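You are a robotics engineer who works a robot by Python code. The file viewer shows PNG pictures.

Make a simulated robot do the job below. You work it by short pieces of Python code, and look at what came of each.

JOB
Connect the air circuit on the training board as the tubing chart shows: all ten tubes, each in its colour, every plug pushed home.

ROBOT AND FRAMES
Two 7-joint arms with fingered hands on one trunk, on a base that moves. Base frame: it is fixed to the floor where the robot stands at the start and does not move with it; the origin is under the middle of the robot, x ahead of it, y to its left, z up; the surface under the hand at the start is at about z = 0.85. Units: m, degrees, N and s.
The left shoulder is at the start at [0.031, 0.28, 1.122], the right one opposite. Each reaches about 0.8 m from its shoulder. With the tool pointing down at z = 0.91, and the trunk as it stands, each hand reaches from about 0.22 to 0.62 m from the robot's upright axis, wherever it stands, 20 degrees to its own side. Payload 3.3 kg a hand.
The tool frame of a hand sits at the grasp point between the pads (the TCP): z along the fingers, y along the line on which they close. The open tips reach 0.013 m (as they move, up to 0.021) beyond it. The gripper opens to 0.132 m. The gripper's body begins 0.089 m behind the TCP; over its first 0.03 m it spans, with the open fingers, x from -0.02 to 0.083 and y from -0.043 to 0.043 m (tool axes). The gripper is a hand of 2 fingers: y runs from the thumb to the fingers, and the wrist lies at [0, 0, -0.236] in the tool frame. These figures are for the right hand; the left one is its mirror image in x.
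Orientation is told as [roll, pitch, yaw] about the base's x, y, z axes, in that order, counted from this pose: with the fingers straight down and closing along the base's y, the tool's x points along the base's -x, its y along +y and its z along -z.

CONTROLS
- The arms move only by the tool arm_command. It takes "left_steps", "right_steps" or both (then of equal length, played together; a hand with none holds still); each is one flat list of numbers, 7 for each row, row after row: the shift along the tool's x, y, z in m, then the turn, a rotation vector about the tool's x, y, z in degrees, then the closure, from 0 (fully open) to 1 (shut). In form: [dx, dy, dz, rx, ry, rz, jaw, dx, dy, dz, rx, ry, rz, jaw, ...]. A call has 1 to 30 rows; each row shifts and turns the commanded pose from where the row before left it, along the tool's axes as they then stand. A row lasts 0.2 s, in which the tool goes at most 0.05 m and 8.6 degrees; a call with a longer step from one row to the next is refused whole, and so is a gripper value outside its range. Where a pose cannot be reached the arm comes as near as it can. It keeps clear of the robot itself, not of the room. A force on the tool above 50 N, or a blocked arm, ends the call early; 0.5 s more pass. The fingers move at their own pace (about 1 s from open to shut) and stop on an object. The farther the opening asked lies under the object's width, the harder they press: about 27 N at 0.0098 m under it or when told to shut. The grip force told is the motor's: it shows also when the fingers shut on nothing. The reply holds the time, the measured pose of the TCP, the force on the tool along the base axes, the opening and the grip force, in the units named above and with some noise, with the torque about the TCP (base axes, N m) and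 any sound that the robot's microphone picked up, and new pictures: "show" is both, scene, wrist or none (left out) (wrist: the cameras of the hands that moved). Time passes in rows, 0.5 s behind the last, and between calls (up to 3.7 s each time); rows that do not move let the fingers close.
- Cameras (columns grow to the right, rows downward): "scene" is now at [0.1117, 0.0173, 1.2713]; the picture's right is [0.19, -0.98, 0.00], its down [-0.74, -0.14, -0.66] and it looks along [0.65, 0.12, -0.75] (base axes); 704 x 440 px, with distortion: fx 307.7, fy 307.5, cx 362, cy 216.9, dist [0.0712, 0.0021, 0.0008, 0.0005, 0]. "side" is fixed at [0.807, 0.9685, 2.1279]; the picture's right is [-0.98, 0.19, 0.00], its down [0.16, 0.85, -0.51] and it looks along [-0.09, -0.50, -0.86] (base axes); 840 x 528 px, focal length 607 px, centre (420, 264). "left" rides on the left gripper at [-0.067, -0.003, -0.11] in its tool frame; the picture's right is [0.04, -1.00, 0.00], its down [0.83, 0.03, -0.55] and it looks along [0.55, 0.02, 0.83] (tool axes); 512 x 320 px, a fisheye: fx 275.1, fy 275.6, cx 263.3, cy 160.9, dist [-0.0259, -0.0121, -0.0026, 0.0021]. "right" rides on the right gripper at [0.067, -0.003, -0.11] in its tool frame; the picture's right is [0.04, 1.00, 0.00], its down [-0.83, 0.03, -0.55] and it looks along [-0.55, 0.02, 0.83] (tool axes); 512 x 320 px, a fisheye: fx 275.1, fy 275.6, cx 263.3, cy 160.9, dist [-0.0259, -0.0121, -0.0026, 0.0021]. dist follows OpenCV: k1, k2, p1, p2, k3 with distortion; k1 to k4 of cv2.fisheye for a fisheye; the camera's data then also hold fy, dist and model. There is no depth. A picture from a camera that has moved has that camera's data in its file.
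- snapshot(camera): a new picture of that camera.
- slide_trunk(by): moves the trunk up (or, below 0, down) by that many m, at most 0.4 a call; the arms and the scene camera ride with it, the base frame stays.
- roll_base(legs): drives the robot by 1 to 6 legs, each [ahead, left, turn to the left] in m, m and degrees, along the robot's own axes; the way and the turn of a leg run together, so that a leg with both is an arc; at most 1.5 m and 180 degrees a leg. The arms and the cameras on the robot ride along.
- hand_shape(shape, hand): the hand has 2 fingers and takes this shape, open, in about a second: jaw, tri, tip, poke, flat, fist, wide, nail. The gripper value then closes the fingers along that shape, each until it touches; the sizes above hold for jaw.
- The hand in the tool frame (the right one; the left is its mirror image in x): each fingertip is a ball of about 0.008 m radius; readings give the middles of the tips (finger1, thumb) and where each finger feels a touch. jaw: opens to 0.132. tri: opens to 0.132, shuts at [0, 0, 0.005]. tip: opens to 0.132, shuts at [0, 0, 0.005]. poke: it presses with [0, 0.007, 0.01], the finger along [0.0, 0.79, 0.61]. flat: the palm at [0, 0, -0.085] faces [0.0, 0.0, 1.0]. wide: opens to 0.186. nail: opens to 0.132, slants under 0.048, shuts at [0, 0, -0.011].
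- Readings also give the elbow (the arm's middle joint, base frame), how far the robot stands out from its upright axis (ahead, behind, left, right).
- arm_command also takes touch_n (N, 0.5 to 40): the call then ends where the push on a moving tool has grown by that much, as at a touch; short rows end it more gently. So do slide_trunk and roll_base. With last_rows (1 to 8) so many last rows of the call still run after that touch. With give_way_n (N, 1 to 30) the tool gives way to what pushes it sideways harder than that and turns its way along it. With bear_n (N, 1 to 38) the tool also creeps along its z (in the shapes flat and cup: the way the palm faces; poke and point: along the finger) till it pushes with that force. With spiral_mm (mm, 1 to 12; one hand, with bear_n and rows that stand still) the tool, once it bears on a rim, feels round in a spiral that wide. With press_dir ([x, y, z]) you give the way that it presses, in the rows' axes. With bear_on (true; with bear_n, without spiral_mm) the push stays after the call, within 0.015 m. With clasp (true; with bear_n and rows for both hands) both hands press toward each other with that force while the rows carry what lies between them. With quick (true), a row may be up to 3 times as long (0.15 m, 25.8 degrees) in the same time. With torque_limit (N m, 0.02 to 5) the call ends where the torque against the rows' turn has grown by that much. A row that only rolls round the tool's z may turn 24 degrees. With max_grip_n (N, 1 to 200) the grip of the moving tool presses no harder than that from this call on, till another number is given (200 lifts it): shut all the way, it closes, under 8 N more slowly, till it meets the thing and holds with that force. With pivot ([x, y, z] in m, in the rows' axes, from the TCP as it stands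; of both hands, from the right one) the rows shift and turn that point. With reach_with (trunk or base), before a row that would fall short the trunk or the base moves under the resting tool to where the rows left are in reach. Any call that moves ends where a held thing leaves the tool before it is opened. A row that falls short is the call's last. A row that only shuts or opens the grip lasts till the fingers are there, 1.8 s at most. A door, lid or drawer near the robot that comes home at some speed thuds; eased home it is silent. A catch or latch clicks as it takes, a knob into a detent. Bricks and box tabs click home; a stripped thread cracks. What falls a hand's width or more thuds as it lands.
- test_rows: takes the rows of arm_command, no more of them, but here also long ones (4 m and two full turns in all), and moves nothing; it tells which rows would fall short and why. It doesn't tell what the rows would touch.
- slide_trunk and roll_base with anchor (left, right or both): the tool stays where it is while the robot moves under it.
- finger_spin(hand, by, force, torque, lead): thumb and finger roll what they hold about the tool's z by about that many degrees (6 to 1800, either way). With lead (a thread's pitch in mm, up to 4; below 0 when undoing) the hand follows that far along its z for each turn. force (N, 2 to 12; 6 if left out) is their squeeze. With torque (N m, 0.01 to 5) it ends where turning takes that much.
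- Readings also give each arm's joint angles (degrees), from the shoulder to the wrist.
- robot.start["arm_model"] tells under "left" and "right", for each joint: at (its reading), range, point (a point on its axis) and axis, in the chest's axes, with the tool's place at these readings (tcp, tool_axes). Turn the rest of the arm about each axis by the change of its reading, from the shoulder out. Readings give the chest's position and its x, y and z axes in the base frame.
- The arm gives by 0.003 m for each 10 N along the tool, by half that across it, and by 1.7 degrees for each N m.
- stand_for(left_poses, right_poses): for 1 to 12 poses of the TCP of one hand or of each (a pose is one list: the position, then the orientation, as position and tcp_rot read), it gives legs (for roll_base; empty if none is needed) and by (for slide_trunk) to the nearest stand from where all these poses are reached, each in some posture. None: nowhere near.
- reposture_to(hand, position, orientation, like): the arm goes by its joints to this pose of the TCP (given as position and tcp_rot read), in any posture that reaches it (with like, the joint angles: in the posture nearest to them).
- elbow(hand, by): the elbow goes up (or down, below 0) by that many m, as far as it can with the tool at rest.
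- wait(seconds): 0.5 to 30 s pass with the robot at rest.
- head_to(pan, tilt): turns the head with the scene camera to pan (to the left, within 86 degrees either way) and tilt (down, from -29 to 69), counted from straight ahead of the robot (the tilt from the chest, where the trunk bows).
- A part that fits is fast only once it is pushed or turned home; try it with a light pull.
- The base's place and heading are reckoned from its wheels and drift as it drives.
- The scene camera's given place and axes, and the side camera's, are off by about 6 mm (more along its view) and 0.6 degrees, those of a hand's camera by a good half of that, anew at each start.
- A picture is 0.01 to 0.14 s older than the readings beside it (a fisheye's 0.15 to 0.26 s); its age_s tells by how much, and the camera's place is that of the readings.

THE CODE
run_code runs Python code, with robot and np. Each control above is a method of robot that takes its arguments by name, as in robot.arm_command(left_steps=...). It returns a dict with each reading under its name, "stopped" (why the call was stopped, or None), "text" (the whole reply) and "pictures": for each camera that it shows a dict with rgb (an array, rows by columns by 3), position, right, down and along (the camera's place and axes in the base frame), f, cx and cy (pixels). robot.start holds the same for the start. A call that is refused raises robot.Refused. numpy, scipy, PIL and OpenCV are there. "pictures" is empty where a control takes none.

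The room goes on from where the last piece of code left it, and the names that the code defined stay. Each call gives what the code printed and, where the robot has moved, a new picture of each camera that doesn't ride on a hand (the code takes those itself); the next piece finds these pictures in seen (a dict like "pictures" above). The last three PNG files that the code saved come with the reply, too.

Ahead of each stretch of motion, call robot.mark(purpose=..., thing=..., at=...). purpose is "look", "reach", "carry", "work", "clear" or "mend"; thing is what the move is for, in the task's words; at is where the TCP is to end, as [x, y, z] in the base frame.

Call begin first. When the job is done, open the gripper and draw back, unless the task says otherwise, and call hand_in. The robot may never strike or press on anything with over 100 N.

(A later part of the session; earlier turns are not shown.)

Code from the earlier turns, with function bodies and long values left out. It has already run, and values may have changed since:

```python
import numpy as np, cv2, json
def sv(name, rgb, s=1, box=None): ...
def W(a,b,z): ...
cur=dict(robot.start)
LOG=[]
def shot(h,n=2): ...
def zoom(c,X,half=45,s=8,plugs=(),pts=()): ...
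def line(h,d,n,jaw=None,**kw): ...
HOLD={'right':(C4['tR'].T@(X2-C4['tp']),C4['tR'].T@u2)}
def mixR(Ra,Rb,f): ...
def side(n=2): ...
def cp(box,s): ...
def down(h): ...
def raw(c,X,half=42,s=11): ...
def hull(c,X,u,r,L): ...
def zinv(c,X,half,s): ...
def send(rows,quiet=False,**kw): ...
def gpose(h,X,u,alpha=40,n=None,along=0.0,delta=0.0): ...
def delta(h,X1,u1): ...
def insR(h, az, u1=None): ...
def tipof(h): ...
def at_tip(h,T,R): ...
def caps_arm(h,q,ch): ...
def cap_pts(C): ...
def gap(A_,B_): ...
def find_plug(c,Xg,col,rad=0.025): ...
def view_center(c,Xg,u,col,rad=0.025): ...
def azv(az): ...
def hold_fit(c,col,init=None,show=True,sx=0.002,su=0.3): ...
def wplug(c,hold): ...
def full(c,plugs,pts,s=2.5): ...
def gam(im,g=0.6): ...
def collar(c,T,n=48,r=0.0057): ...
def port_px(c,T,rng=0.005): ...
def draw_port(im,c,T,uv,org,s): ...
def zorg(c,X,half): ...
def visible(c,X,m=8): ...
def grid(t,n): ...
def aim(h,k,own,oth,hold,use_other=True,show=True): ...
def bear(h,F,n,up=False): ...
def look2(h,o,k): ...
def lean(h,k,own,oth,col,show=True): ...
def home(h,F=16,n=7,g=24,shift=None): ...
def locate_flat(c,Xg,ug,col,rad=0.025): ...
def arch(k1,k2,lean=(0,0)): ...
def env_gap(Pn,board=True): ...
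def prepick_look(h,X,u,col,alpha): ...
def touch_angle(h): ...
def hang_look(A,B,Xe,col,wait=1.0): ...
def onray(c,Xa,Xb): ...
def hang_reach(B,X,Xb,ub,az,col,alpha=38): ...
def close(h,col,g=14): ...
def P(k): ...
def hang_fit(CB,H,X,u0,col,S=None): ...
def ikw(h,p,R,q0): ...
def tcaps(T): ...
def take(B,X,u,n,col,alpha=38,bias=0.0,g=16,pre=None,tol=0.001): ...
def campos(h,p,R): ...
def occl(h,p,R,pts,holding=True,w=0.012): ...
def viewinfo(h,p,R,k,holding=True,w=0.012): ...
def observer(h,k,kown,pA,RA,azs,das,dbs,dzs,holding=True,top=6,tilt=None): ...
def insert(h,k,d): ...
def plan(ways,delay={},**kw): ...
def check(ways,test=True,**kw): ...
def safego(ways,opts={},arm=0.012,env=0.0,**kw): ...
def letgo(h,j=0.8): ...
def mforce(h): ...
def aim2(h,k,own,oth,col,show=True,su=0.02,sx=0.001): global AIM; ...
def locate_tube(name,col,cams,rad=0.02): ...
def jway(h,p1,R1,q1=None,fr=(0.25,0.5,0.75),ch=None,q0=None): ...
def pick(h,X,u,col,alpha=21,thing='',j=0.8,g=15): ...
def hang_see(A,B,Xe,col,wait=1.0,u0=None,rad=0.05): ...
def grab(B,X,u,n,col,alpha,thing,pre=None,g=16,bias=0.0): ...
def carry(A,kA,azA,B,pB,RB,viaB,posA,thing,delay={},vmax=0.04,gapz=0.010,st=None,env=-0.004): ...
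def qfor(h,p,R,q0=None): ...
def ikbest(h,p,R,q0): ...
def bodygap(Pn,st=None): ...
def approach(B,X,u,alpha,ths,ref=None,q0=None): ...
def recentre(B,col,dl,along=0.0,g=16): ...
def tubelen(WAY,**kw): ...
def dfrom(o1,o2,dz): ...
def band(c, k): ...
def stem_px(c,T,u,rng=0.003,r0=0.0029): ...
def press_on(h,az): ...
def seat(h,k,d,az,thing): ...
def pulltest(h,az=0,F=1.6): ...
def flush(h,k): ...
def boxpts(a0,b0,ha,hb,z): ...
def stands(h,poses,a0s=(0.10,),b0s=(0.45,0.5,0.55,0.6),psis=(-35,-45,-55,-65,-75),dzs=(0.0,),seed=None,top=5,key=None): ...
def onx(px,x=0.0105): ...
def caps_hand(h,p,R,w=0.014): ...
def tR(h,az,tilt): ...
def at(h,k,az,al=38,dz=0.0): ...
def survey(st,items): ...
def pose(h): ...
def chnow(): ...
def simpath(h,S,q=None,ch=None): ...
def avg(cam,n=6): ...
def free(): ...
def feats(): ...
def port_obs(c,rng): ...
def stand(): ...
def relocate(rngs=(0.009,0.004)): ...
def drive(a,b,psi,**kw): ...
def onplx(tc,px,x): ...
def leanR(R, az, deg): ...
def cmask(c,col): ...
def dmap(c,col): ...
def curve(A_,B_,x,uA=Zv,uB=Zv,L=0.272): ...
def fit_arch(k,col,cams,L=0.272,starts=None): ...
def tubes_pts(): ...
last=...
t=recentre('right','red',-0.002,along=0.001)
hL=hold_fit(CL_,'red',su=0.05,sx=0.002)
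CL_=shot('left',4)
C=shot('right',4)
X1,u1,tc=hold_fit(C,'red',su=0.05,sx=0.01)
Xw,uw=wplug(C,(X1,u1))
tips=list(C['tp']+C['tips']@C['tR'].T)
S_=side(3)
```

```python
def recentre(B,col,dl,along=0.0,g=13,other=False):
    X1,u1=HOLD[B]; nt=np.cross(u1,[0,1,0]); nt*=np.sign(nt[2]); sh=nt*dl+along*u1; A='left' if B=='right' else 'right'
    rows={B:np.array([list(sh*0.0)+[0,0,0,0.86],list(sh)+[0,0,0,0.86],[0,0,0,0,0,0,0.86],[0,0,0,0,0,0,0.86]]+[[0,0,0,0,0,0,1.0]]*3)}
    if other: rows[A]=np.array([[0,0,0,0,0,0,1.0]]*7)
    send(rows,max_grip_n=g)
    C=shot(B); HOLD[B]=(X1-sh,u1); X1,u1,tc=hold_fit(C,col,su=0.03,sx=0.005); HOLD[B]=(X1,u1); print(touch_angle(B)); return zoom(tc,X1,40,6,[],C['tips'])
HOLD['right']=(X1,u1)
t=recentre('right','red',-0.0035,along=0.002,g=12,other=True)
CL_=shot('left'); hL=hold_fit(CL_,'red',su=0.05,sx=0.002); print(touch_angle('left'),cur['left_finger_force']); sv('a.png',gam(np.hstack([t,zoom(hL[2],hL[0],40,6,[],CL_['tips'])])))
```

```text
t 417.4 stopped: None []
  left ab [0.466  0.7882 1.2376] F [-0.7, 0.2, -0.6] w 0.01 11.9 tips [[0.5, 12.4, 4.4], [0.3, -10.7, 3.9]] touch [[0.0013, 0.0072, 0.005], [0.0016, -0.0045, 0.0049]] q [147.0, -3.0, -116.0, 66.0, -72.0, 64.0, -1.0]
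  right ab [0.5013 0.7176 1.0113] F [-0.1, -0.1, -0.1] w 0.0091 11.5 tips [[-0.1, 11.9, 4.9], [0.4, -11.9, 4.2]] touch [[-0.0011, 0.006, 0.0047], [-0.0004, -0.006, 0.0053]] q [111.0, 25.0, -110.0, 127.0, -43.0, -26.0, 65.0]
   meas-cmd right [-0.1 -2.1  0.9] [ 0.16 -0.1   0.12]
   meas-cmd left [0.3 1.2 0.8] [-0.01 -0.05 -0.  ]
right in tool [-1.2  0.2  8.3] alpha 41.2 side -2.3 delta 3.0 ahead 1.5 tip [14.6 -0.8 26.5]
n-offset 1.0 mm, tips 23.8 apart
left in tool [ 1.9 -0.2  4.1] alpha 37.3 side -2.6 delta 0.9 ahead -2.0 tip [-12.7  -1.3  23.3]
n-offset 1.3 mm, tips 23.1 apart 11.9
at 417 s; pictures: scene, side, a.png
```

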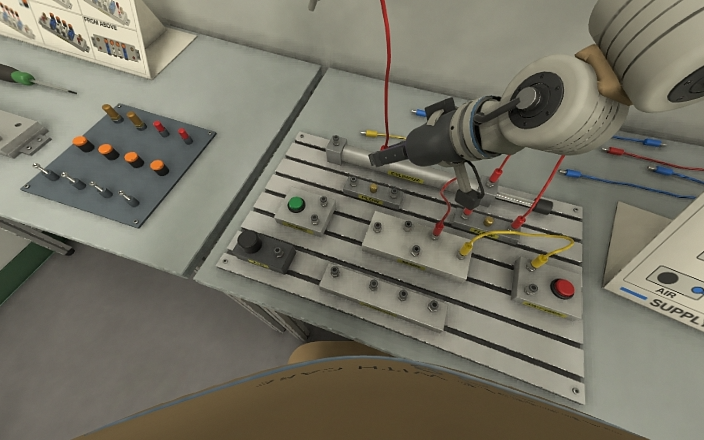

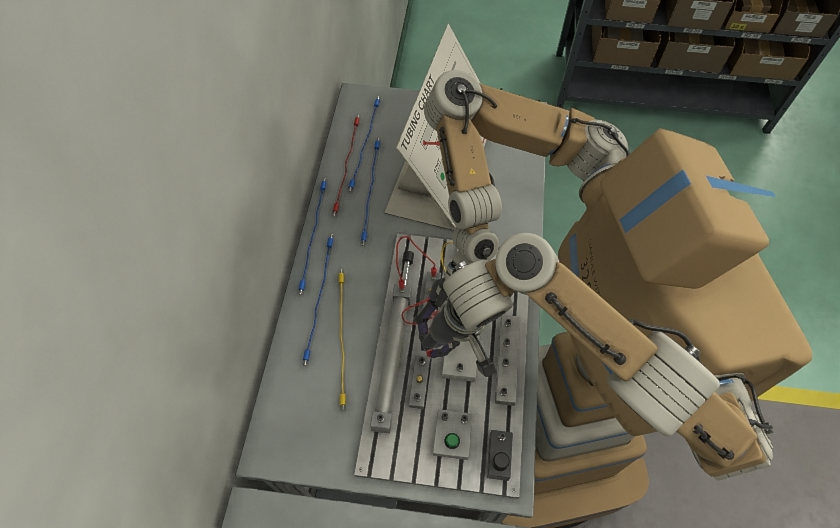

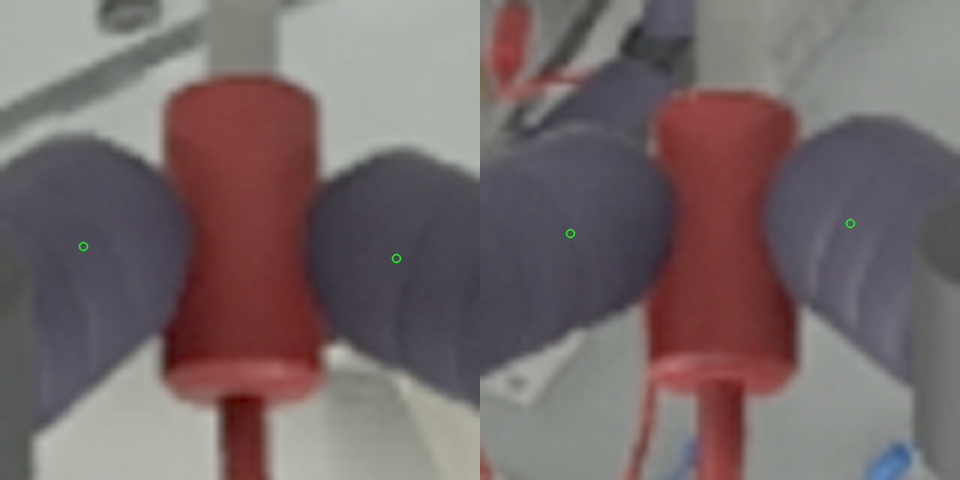

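```python
HOLD['left']=hL[:2]; HOLD['right']=(HOLD['right'][0]+np.array([0.001,0,-0.001]),HOLD['right'][1])
ch=chnow()
for az in(-15,-25,-35):
    RA=insR('left',az); pA=at_tip('left',P('CL')+[0,0,0.01],RA); b_=ikbest('left',pA,RA,np.array(cur['left_joint angles'])); print(az,b_ and (round(b_[1]),b_[2].round()))
azA=-25; RA=insR('left',azA); pA=at_tip('left',P('CL')+[0,0,0.01],RA)
o=observer('right','CL','FLl',pA,RA,[55,70,85],[-0.0,0.02,0.04,0.06],[-0.05,-0.03,-0.01],[0.04,0.06,0.08],top=10)
```

```text
-15 (29, array([ 88.,  20., -92.,  93., -55., -24.,  35.]))
-25 (32, array([ 87.,  23., -90.,  90., -52., -17.,  20.]))
-35 (33, array([ 86.,  24., -90.,  86., -51.,  -7.,   7.]))
(70, 0.06, -0.01, 0.08, np.float64(0.027), {'clear': 0.008, 'dist': 0.225, 'az': 75.0, 'el': -29.0, 'off': 16.0})
(55, 0.06, -0.03, 0.06, np.float64(0.036), {'clear': 0.005, 'dist': 0.229, 'az': 68.0, 'el': -23.0, 'off': 16.0})
(85, -0.0, -0.01, 0.08, np.float64(0.026), {'clear': 0.012, 'dist': 0.239, 'az': 69.0, 'el': -27.0, 'off': 19.0})
(55, 0.06, -0.03, 0.08, np.float64(0.041), {'clear': 0.013, 'dist': 0.237, 'az': 68.0, 'el': -28.0, 'off': 18.0})
(70, -0.0, -0.01, 0.08, np.float64(0.03), {'clear': 0.005, 'dist': 0.246, 'az': 60.0, 'el': -27.0, 'off': 15.0})
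(55, 0.04, -0.03, 0.08, np.float64(0.036), {'clear': 0.006, 'dist': 0.245, 'az': 63.0, 'el': -27.0, 'off': 15.0})
(70, 0.06, -0.03, 0.08, np.float64(0.044), {'clear': 0.005, 'dist': 0.243, 'az': 77.0, 'el': -27.0, 'off': 15.0})
(85, 0.02, -0.03, 0.08, np.float64(0.044), {'clear': 0.004, 'dist': 0.251, 'az': 75.0, 'el': -26.0, 'off': 15.0})
(85, -0.0, -0.03, 0.08, np.float64(0.046), {'clear': 0.008, 'dist': 0.256, 'az': 70.0, 'el': -25.0, 'off': 17.0})
(55, 0.06, -0.05, 0.08, np.float64(0.059), {'clear': 0.012, 'dist': 0.254, 'az': 70.0, 'el': -26.0, 'off': 19.0})
at 417 s; pictures: none, as the robot has not moved
```

```python
pL0,RL0=pose('left'); RB=insR('right',55); pB=at_tip('right',P('FLl')+W(0.05,-0.035,0.08),RB)
WAY={'left':[(W(.51,.855,1.15),mixR(RL0,RA,.5),1),(W(.57,.85,1.03),mixR(RL0,RA,.95),1),(pA+[0,0,0.03],RA,1),(pA,RA,1)],'right':[(pB,RB,1)]}
tubelen(WAY,vmax=0.04); robot.mark(purpose='carry',thing='red tube to the cylinder, left port',at=list(pA))
r=safego(WAY,vmax=0.04,env=-0.004)
if r:
    own=shot('left'); oth=shot('right'); d=aim2('left','CL',own,oth,'red',su=0.05); print(touch_angle('left'),touch_angle('right'))
```

```text
tube span now 0.229 max 0.229
left q [  94.   22. -102.   92.  -44.  -13.   26.] ikerr 0.0 {'chart': (0.484, 10), 'table': (0.089, 10), 'wall': (0.286, 9), 'parts': (0.022, 10), 'tubes': (0.184, 10)}
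right q [100.  19. -99. 109. -56. -27.  53.] ikerr 0.0 {'chart': (0.153, 10), 'table': (0.14, 10), 'wall': (0.288, 10), 'parts': (0.09, 10), 'tubes': (0.067, 9)}
arm-arm 0.044 at 9 of 11 end 0.045
   ['every row is in reach']
t 420.6 stopped: None []
  left ab [0.5818 0.8437 0.9514] F [-0.7, -0.2, -0.6] w 0.0086 5.4 tips [[0.5, 12.4, 4.4], [0.2, -12.6, 4.0]] touch [[0.0024, 0.0057, 0.0062], [0.0018, -0.0068, 0.0043]] q [99.0, 21.0, -111.0, 93.0, -38.0, -11.0, 30.0]
  right ab [0.5678 0.7412 1.0036] F [-0.8, -0.7, 0.4] w 0.0091 11.9 tips [[-0.1, 11.9, 4.9], [0.4, -11.9, 4.2]] touch [[-0.0011, 0.0064, 0.0048], [-0.0008, -0.0066, 0.0047]] q [110.0, 17.0, -112.0, 112.0, -46.0, -24.0, 58.0]
   meas-cmd left [ 1.6  3.3 -0.1] [ 0.23  0.03 -0.29]
   meas-cmd right [ 1.5 -2.2  0.8] [0.14 0.21 0.12]
  err left [ 1.1  2.  -1.1] 0.38
  err right [ 1.6 -0.3 -0.2] 0.31
left in tool [ 4.3 -0.8  6.9] alpha 34.6 side -1.7 delta 4.5 ahead -1.0 tip [-9.4 -1.6 26.8]
left across by sleeve -1.2 by stem -1.1 scores 0.87 0.86 tilt seen -0.5 mm per pic px 0.061
   by height [-3.3  0.3 -6.6]
right across by sleeve 5.2 by stem 4.2 scores 0.93 0.67 tilt seen -3.8 mm per pic px 0.073
offset (a,b,z) mm [-4.7  1.1 -5.5] port [0.5865 0.8424 0.9197] tilt [ 0.036 -0.028 -0.999]
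n-offset 2.0 mm, tips 25.0 apart n-offset 1.0 mm, tips 23.8 apart
at 421 s; pictures: scene, side, a.png
```

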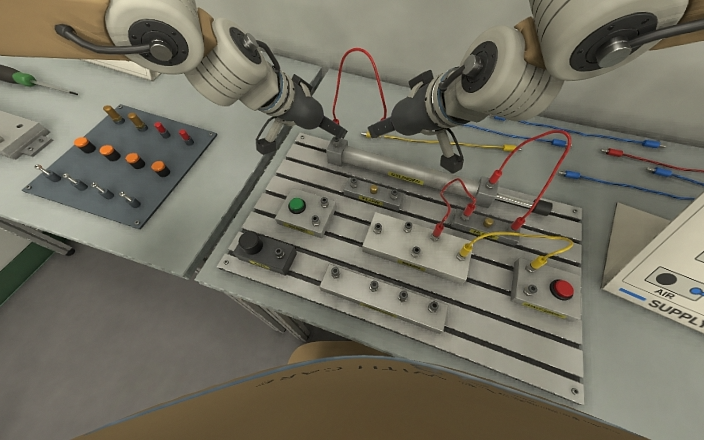

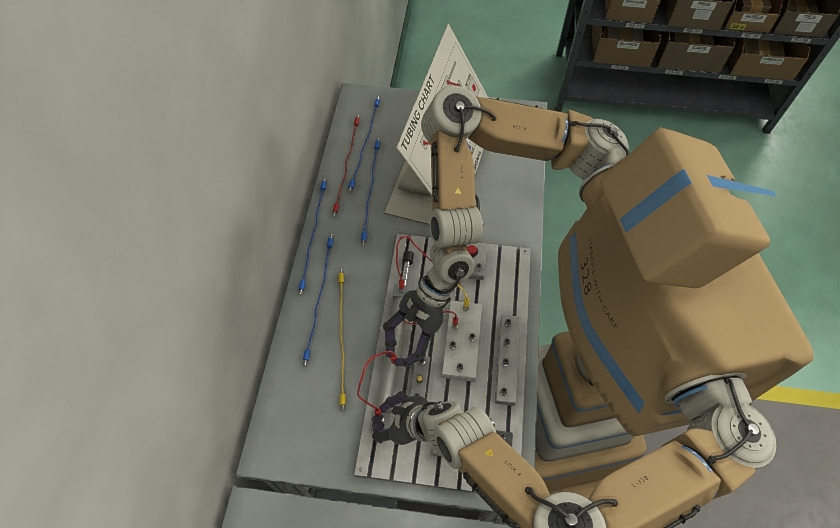

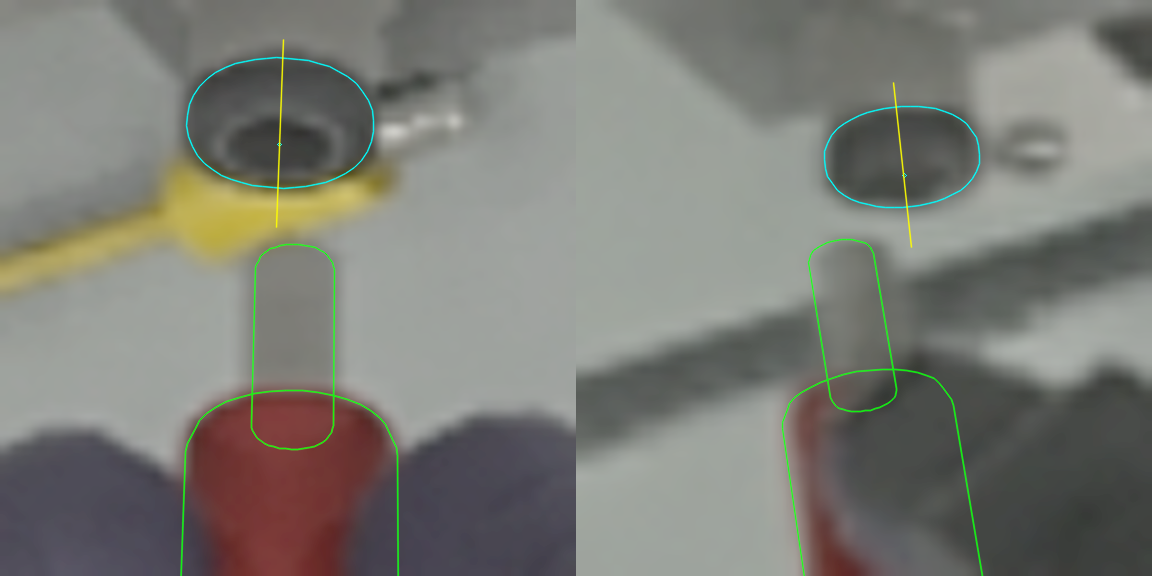

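```python
HOLD['left']=hold_fit(own,'red',su=0.05,sx=0.003)[:2]
d=dfrom(-1.1,4.5,-6.0); robot.mark(purpose='work',thing='red tube into the cylinder, left port',at=list(pose('left')[0]+d+[0,0,-0.013]))
r=line('left',d+[0,0,0.0028],2)
own=shot('left'); oth=shot('right'); d=aim2('left','CL',own,oth,'red',su=0.05); print(touch_angle('left'))
```

```text
left in tool [ 4.5 -0.8  7.3] alpha 35.9 side -1.8 delta 4.9 ahead -0.9 tip [-9.6 -1.6 26.9]
t 421.8 stopped: None []
  left ab [0.5793 0.8444 0.9484] F [0.2, -1.0, -0.4] w 0.0085 5.1 tips [[-0.1, 11.0, 4.7], [0.2, -12.6, 4.0]] touch [[0.0018, 0.006, 0.0059], [0.0018, -0.0063, 0.0057]] q [99.0, 21.0, -111.0, 94.0, -38.0, -12.0, 30.0]
   meas-cmd left [ 2.3  2.2 -1.3] [ 0.3  -0.   -0.18]
left in tool [ 4.7 -0.7  7.6] alpha 36.6 side -1.4 delta 5.2 ahead -0.9 tip [-9.6 -1.3 26.9]
left across by sleeve 0.2 by stem -0.0 scores 0.85 0.87 tilt seen -1.0 mm per pic px 0.061
   by height [-1.1  0.7 -2. ]
right across by sleeve 1.9 by stem 0.9 scores 0.88 0.83 tilt seen -4.6 mm per pic px 0.073
offset (a,b,z) mm [-0.8  0.3 -2.3] port [0.5864 0.8413 0.9184] tilt [ 0.001 -0.019 -1.   ]
n-offset 2.3 mm, tips 23.6 apart
at 422 s; pictures: scene, side, a.png
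```

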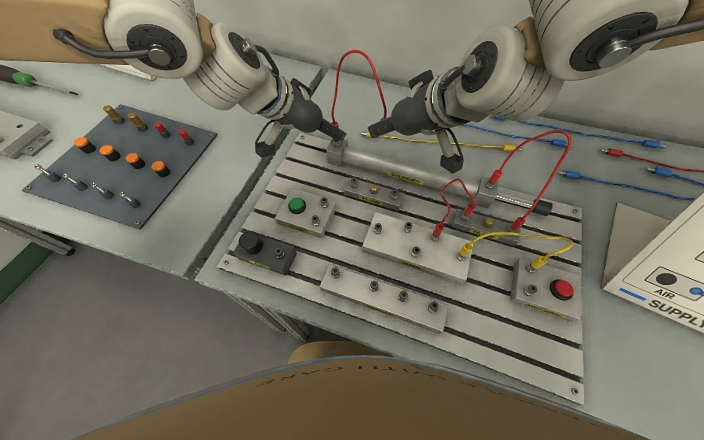

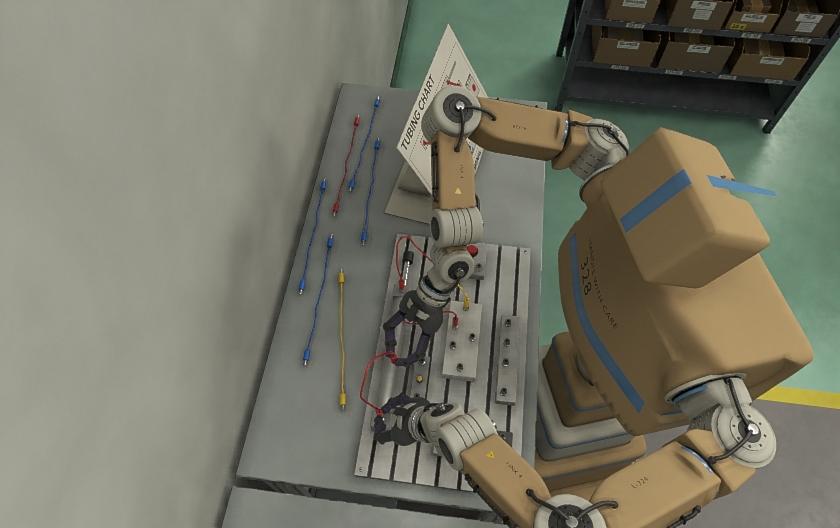

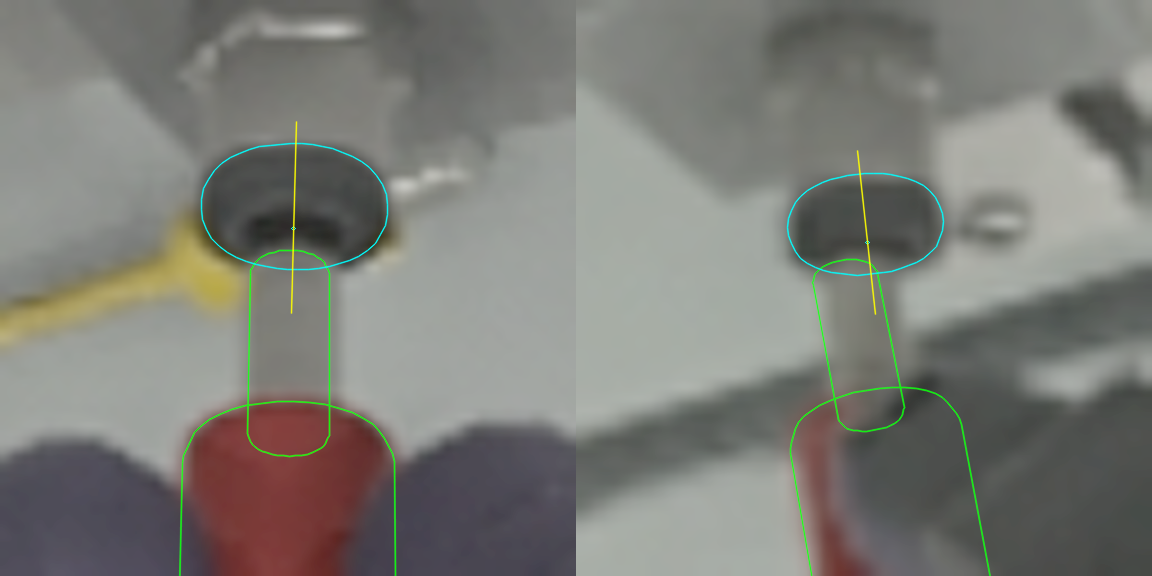

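```python
HOLD['left']=hold_fit(own,'red',su=0.05,sx=0.003)[:2]
d=dfrom(0.0,1.2,-2.3); dep=insert('left','CL',d)
own=shot('left'); oth=shot('right'); hL=hold_fit(own,'red',su=0.05,sx=0.003); print(touch_angle('left'))
sv('a.png',gam(np.hstack([zoom(own,P('CL')+[0,0,0.01],40,8),zoom(oth,P('CL')+[0,0,0.01],32,10)])))
```

```text
left in tool [ 4.8 -0.7  7.7] alpha 37.1 side -1.4 delta 5.4 ahead -0.9 tip [-9.7 -1.2 26.9]
t 424.0 stopped: stopped in row 9 (left hand): the force on the tool changed by as much as was asked; the commanded pose now lies on the row's line, as far along as the tool got []
  left ab [0.5786 0.8466 0.9404] F [-0.3, 0.1, -3.3] w 0.0079 11.8 tips [[-0.6, 11.4, 4.2], [-0.6, -11.7, 4.2]] touch [[0.0022, 0.006, 0.0068], [0.001, -0.0063, 0.0067]] q [98.0, 21.0, -111.0, 94.0, -38.0, -12.0, 29.0]
depth 5.6
left in tool [ 4.9 -0.7  7.1] alpha 38.8 side 0.1 delta 5.0 ahead -1.6 tip [-10.2  -0.7  25.9]
n-offset 3.3 mm, tips 23.1 apart
at 424 s; pictures: scene, side, a.png
```

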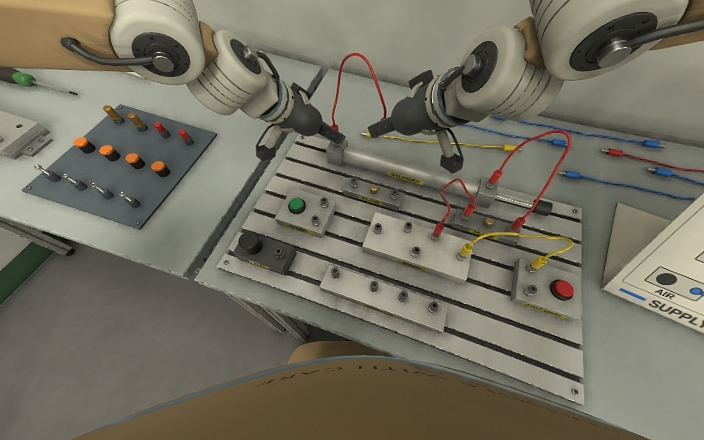

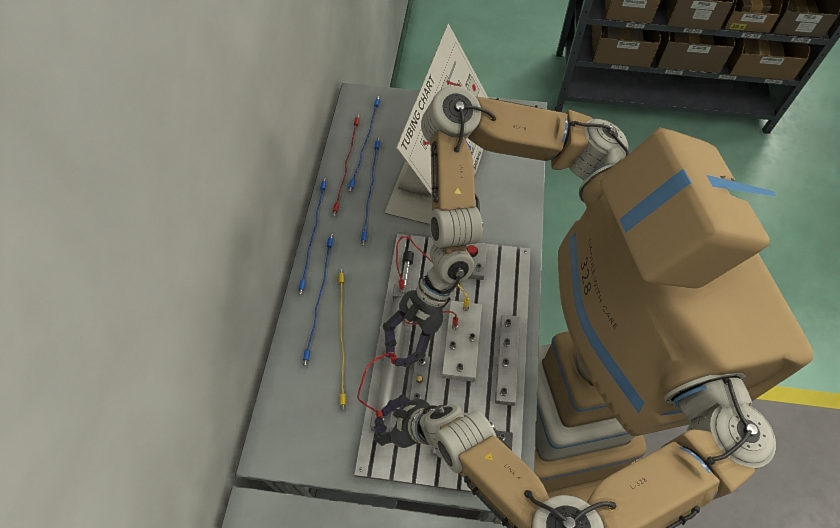

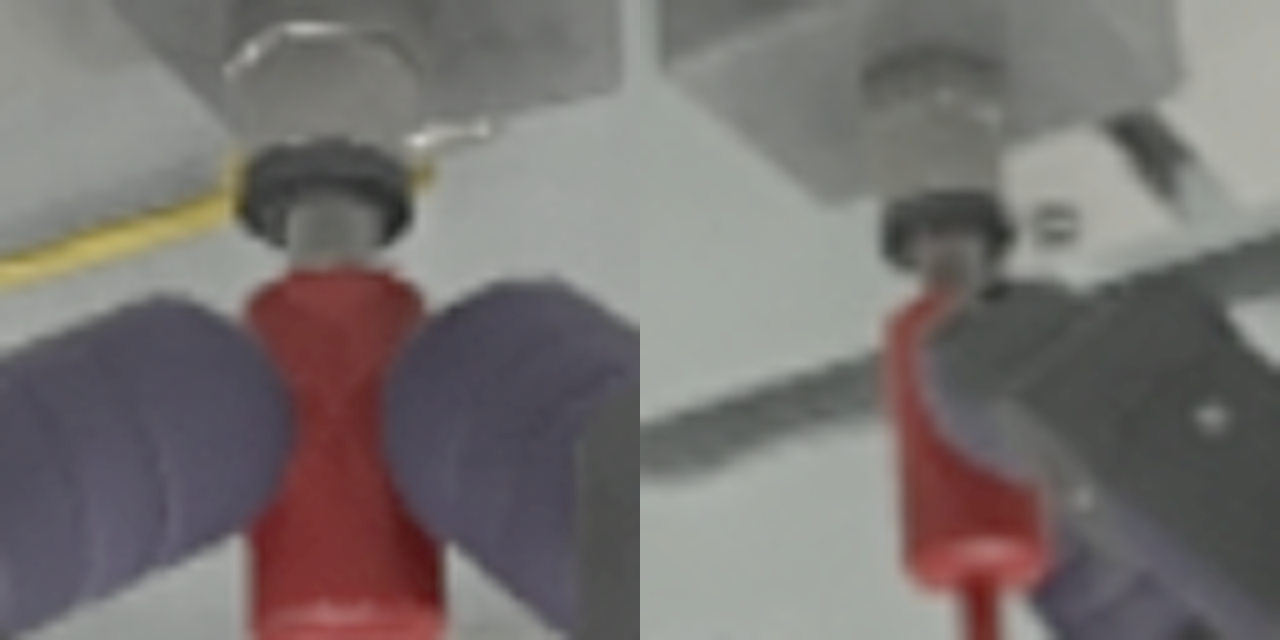

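```python
HOLD['left']=hL[:2]
t=recentre('left','red',0.0042,along=-0.003,g=20); own=shot('left'); oth=shot('right')
sv('a.png',gam(np.hstack([zoom(own,P('CL')+[0,0,0.01],40,8),zoom(oth,P('CL')+[0,0,0.01],32,10)])))
if abs(delta('left',*HOLD['left'])[0])<3:
    Fs=np.r_[cur['left_contact_force'][:2],0]; ok=home('left',17,8,26,-0.001*azv(azA)+0.0003*Fs)
    if not ok: ok=press_on('left',azA)
    print('snap',ok)
    if ok: ok=pulltest('left',azA)
    sv('b.png',np.hstack([flush('left','CL'),flush('right','CL')]))
```

```text
t 426.9 stopped: None []
  left ab [0.5834 0.8449 0.9437] F [0.3, 0.3, -0.6] w 0.0106 20.1 tips [[0.5, 12.5, 4.1], [-0.6, -11.7, 4.2]] touch [[0.0001, 0.0079, 0.0039], [0.0001, -0.0062, 0.0043]] q [98.0, 21.0, -111.0, 93.0, -38.0, -12.0, 29.0]
   meas-cmd left [-1.   0.6  1. ] [-0.09 -0.01 -0.12]
left in tool [-0.8 -0.3  7.2] alpha 38.4 side 0.6 delta 0.7 ahead 2.1 tip [-15.7  -0.   26.1]
n-offset 0.1 mm, tips 24.2 apart
t 428.7 stopped: None ['heard: snap']
  left ab [0.5839 0.8439 0.9349] F [-0.3, -1.4, 15.2] w 0.0117 26.1 tips [[0.5, 12.5, 4.1], [0.1, -9.3, 3.7]] touch [[0.0004, 0.0082, 0.0037], [-0.0006, -0.0062, 0.0038]] q [96.0, 21.0, -111.0, 92.0, -36.0, -13.0, 28.0]
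sank 9.0
snap True
pull from 1.2 end [-0.1, -0.4, 0.4] stopped stopped in row 17  rose 2.2
HOLDS
at 433 s; pictures: scene, side, a.png, b.png
```

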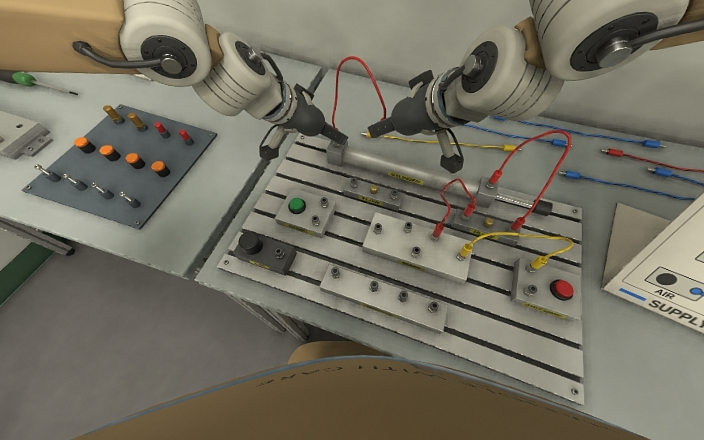

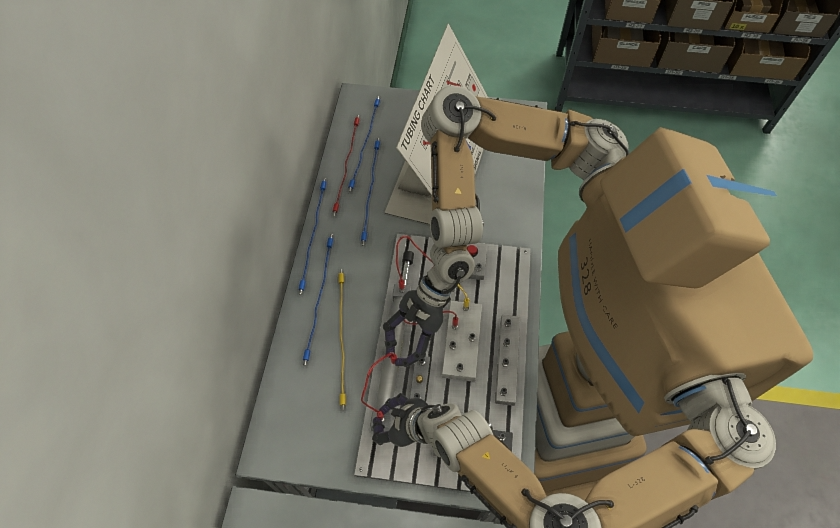

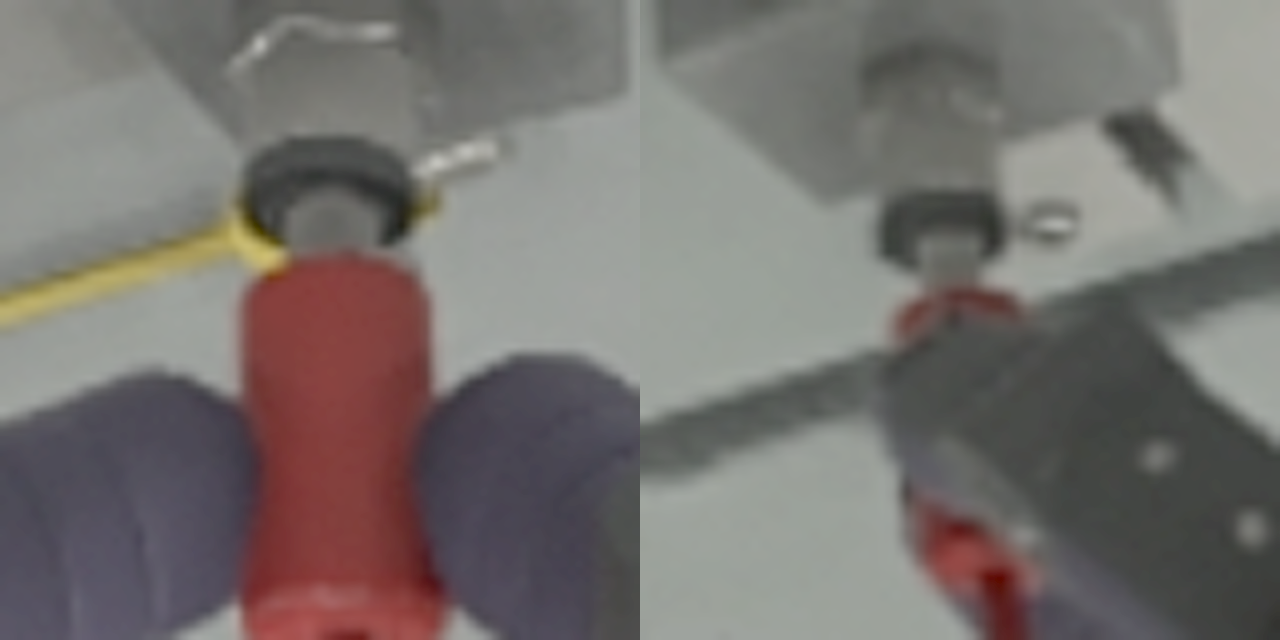

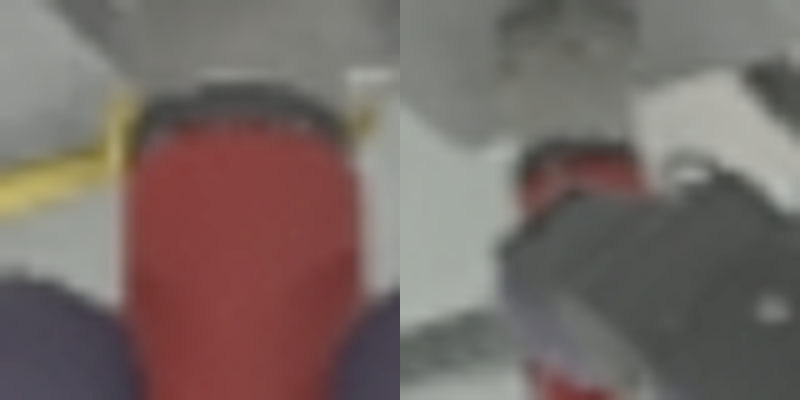

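```python
C=shot('right'); hR=hold_fit(C,'red',su=0.05,sx=0.003); HOLD['right']=hR[:2]; print(touch_angle('right'),cur['right_finger_force']); sv('a.png',gam(zoom(hR[2],hR[0],40,6,[],C['tips'])))
azA=55; RA=insR('right',azA); pA=at_tip('right',P('FLl')+[0,0,0.01],RA); print(ikbest('right',pA,RA,np.array(cur['right_joint angles'])))
o=observer('left','FLl','FLl',pA,RA,[-25,-40,-55],[-0.04,-0.02,0,0.02],[0.05,0.07,0.09],[0.04,0.06,0.08],holding=False,top=10)
```

```text
right in tool [-1.1  0.3  8. ] alpha 41.6 side -2.3 delta 2.7 ahead 1.3 tip [14.9 -0.7 26. ]
n-offset 1.2 mm, tips 23.8 apart 12.1
(np.float64(17.549798571081993), np.float64(25.489524121288895), array([ 85.298 ,  10.2778, -96.4355, 106.41  , -58.5105, -42.2756,  52.5812]))
(-40, 0.02, 0.05, 0.04, np.float64(0.029), {'clear': 0.02, 'dist': 0.182, 'az': -61.0, 'el': -33.0, 'off': 24.0})
(-25, 0.02, 0.05, 0.06, np.float64(0.038), {'clear': 0.036, 'dist': 0.184, 'az': -49.0, 'el': -41.0, 'off': 30.0})
(-25, 0.02, 0.07, 0.04, np.float64(0.038), {'clear': 0.027, 'dist': 0.185, 'az': -54.0, 'el': -33.0, 'off': 29.0})
(-55, 0.02, 0.05, 0.04, np.float64(0.032), {'clear': 0.015, 'dist': 0.19, 'az': -73.0, 'el': -32.0, 'off': 20.0})
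(-55, 0, 0.05, 0.04, np.float64(0.025), {'clear': 0.007, 'dist': 0.196, 'az': -66.0, 'el': -31.0, 'off': 16.0})
(-40, 0.02, 0.05, 0.06, np.float64(0.042), {'clear': 0.03, 'dist': 0.193, 'az': -61.0, 'el': -38.0, 'off': 27.0})
(-25, 0, 0.05, 0.06, np.float64(0.03), {'clear': 0.029, 'dist': 0.195, 'az': -44.0, 'el': -38.0, 'off': 25.0})
(-25, 0, 0.07, 0.04, np.float64(0.032), {'clear': 0.018, 'dist': 0.196, 'az': -49.0, 'el': -31.0, 'off': 24.0})
(-40, 0.02, 0.07, 0.04, np.float64(0.044), {'clear': 0.018, 'dist': 0.197, 'az': -64.0, 'el': -30.0, 'off': 25.0})
(-55, 0.02, 0.05, 0.06, np.float64(0.045), {'clear': 0.026, 'dist': 0.201, 'az': -73.0, 'el': -37.0, 'off': 24.0})
at 433 s; pictures: a.png
```

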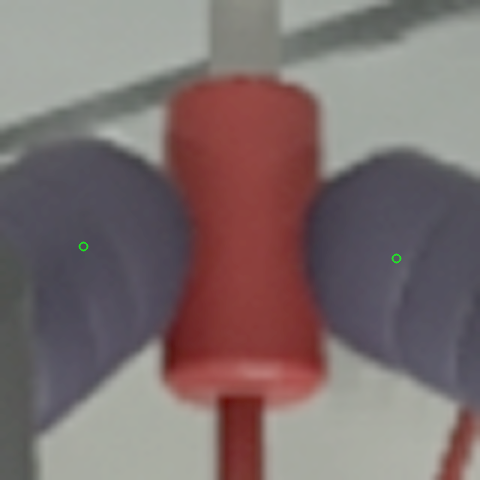

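```python
robot.mark(purpose='clear',thing='red tube, cylinder left plug',at=list(P('FLl')+W(0,0.075,0.08)))
letgo('left'); pL0,RL0=pose('left'); pB=at_tip('left',P('FLl')+W(0,0.075,0.055),RL0)
WAY={'left':[(pL0-0.03*azv(-25)+[0,0,0.012],RL0,0.8),(pB,RL0,0.8)],'right':[(pA+W(0.008,-0.008,0.035),RA,1),(pA,RA,1)]}
robot.mark(purpose='carry',thing='red tube to the left flow valve, left port',at=list(pA))
r=safego(WAY,vmax=0.03,env=-0.004,delay={'right':1})
if r:
    own=shot('right'); oth=shot('left'); d=aim2('right','FLl',own,oth,'red',su=0.05); print(touch_angle('right'))
```

```text
left q [ 95.  33. -97. 111. -52. -18.  32.] ikerr 0.0 {'chart': (0.485, 0), 'table': (0.074, 0), 'wall': (0.29, 0), 'parts': (0.012, 0), 'tubes': (0.181, 0)}
right q [  91.    9. -105.  107.  -52.  -40.   56.] ikerr 0.0 {'chart': (0.155, 6), 'table': (0.069, 6), 'wall': (0.287, 0), 'parts': (0.026, 6), 'tubes': (0.051, 6)}
arm-arm 0.034 at 4 of 7 end 0.042
   ['every row is in reach']
t 437.0 stopped: None []
  left ab [0.5189 0.8573 0.9795] F [-0.1, -0.3, 0.0] w 0.0259 0.0 tips [[0.2, 20.2, 5.6], [0.8, -21.1, 5.1]] touch None q [103.0, 31.0, -108.0, 113.0, -45.0, -16.0, 37.0]
  right ab [0.5158 0.7753 0.9345] F [-0.7, -0.9, -0.7] w 0.0092 12.0 tips [[-0.1, 11.9, 4.9], [0.4, -11.9, 4.2]] touch [[-0.0009, 0.0064, 0.0051], [-0.0014, -0.0059, 0.0042]] q [100.0, 5.0, -116.0, 110.0, -45.0, -37.0, 64.0]
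   meas-cmd left [-1.3 -2.5 -0.5] [-0.2  -0.04  0.  ]
   meas-cmd right [-0.8 -3.1  1.4] [0.26 0.16 0.12]
  err left [-0.8 -1.7  0.4] 0.17
  err right [-1.9 -0.8  0.4] 0.15
right in tool [-1.4  0.3  8.1] alpha 41.6 side -1.7 delta 2.9 ahead 1.3 tip [14.6 -0.4 26.1]
right across by sleeve -1.3 by stem -1.4 scores 0.72 0.67 tilt seen 0.7 mm per pic px 0.056
   by height [ 3.5  2.6 -8.9]
left across by sleeve 1.5 by stem 0.5 scores 0.76 0.51 tilt seen 1.4 mm per pic px 0.064
offset (a,b,z) mm [ 1.8  0.2 -7.3] port [0.5205 0.78   0.897 ] tilt [-0.008  0.009 -1.   ]
n-offset 1.0 mm, tips 23.8 apart
at 437 s; pictures: scene, side, a.png
```

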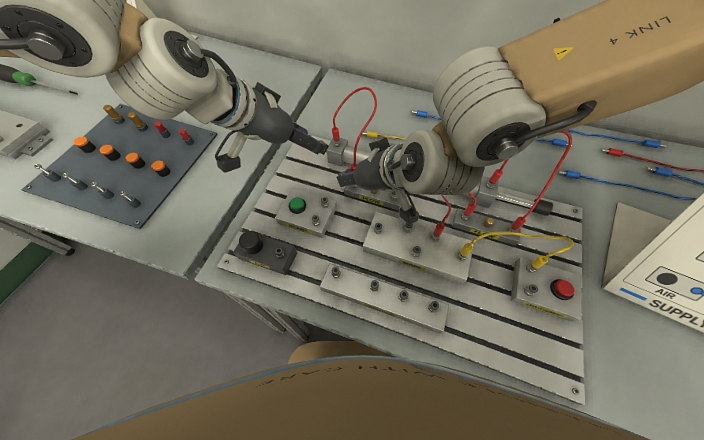

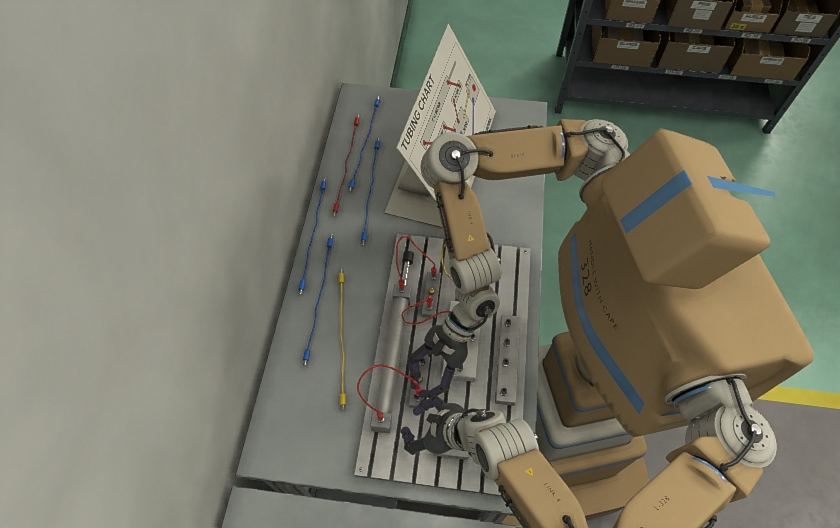

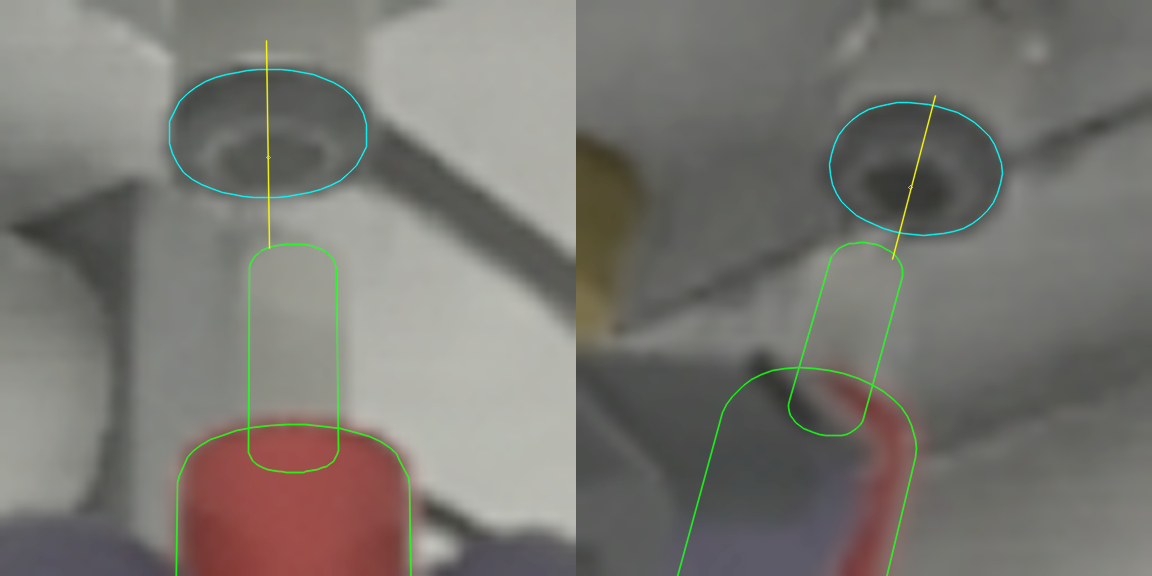

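```python
d=dfrom(-1.3,1.4,-7.6); robot.mark(purpose='work',thing='red tube into the left flow valve, left port',at=list(pose('right')[0]+d+[0,0,-0.013]))
r=line('right',d+[0,0,0.003],2)
own=shot('right',3); oth=shot('left',3); d=aim2('right','FLl',own,oth,'red',su=0.03)
```

```text
t 437.7 stopped: None []
  right ab [0.5164 0.7763 0.9301] F [0.3, -0.3, -0.7] w 0.0092 12.0 tips [[-0.1, 11.9, 4.9], [0.4, -11.9, 4.2]] touch [[-0.0011, 0.0057, 0.0046], [-0.0009, -0.0056, 0.0057]] q [100.0, 5.0, -116.0, 109.0, -44.0, -37.0, 63.0]
   meas-cmd right [-0.7 -2.7  2.8] [0.19 0.28 0.17]
right in tool [-1.2  0.3  7.9] alpha 41.7 side -1.7 delta 2.7 ahead 1.2 tip [14.8 -0.4 25.9]
right across by sleeve -0.7 by stem -1.3 scores 0.76 0.57 tilt seen 0.7 mm per pic px 0.056
   by height [ 2.   1.6 -5.8]
left across by sleeve -0.1 by stem 1.5 scores 0.79 0.62 tilt seen 1.8 mm per pic px 0.065
offset (a,b,z) mm [ 0.4 -0.6 -4.3] port [0.5208 0.7795 0.8968] tilt [-0.011  0.007 -1.   ]
at 438 s; pictures: scene, side, a.png
```

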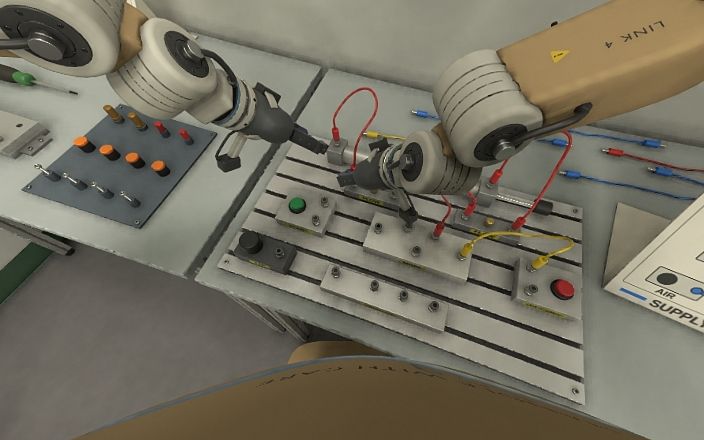

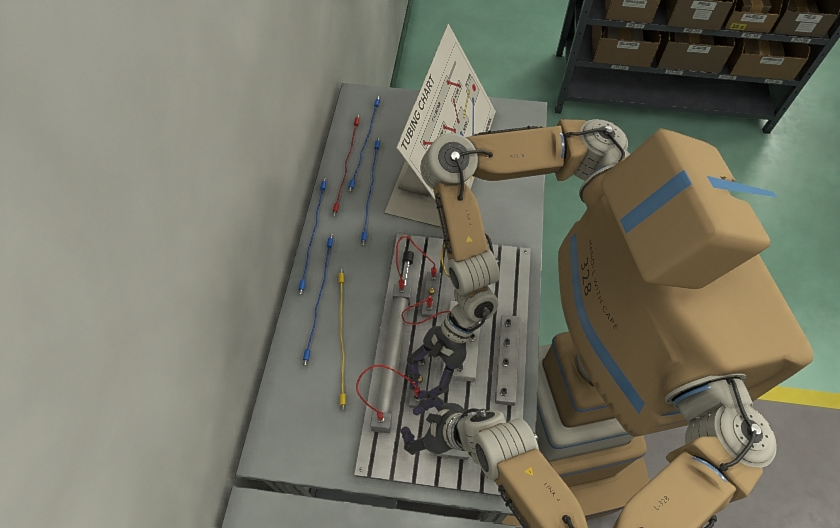

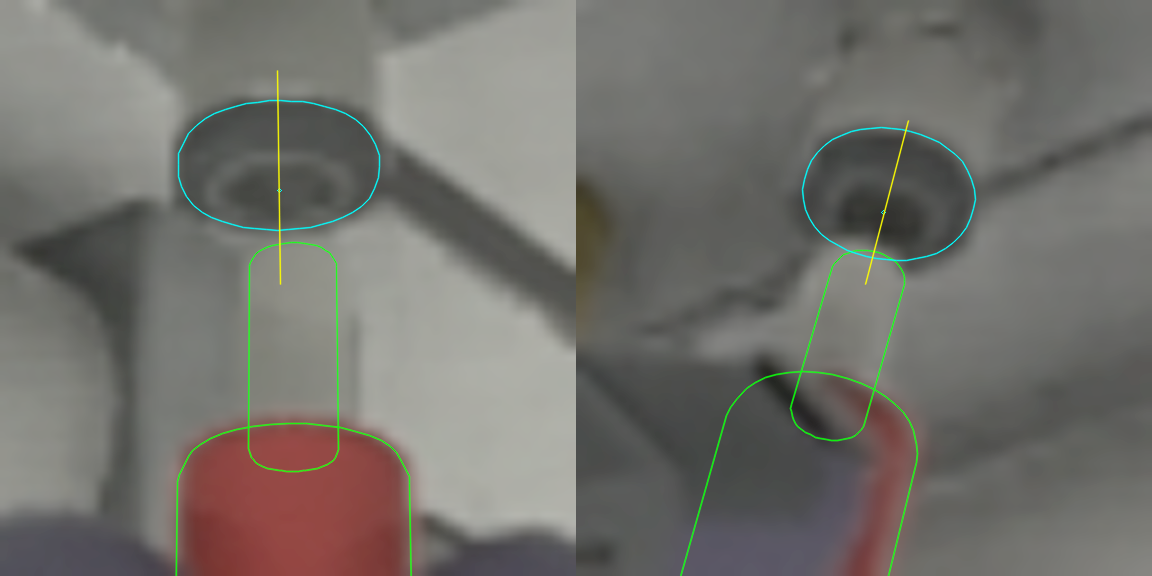

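```python
ok=seat('right','FLl',dfrom(-0.85,0.4,-4.6),azA,'red tube into the left flow valve, left port'); print(ok)
sv('b.png',np.hstack([flush('right','FLl'),flush('left','FLl'),flush('left','CL')]))
```

```text
t 439.8 stopped: stopped in row 8 (right hand): the force on the tool changed by as much as was asked; the commanded pose now lies on the row's line, as far along as the tool got []
  right ab [0.518  0.7764 0.9209] F [-0.2, 0.1, 0.0] w 0.0092 12.3 tips [[-0.1, 11.9, 4.9], [-0.5, -10.9, 3.9]] touch [[-0.0016, 0.0063, 0.0056], [-0.0011, -0.0065, 0.0055]] q [98.0, 5.0, -116.0, 108.0, -42.0, -38.0, 61.0]
depth 6.0
t 441.6 stopped: None ['heard: snap']
  right ab [0.5172 0.7762 0.913 ] F [-2.6, -1.5, 14.1] w 0.0102 25.7 tips [[-0.1, 11.9, 4.9], [0.0, -9.8, 2.3]] touch [[-0.0011, 0.0074, 0.0051], [-0.0017, -0.0054, 0.004]] q [96.0, 6.0, -117.0, 107.0, -40.0, -40.0, 59.0]
sank 8.4
snap True
pull from 1.2 end [-0.1, 0.7, 0.5] stopped stopped in row 10  rose 0.7
HOLDS
True
at 445 s; pictures: scene, side, b.png
```

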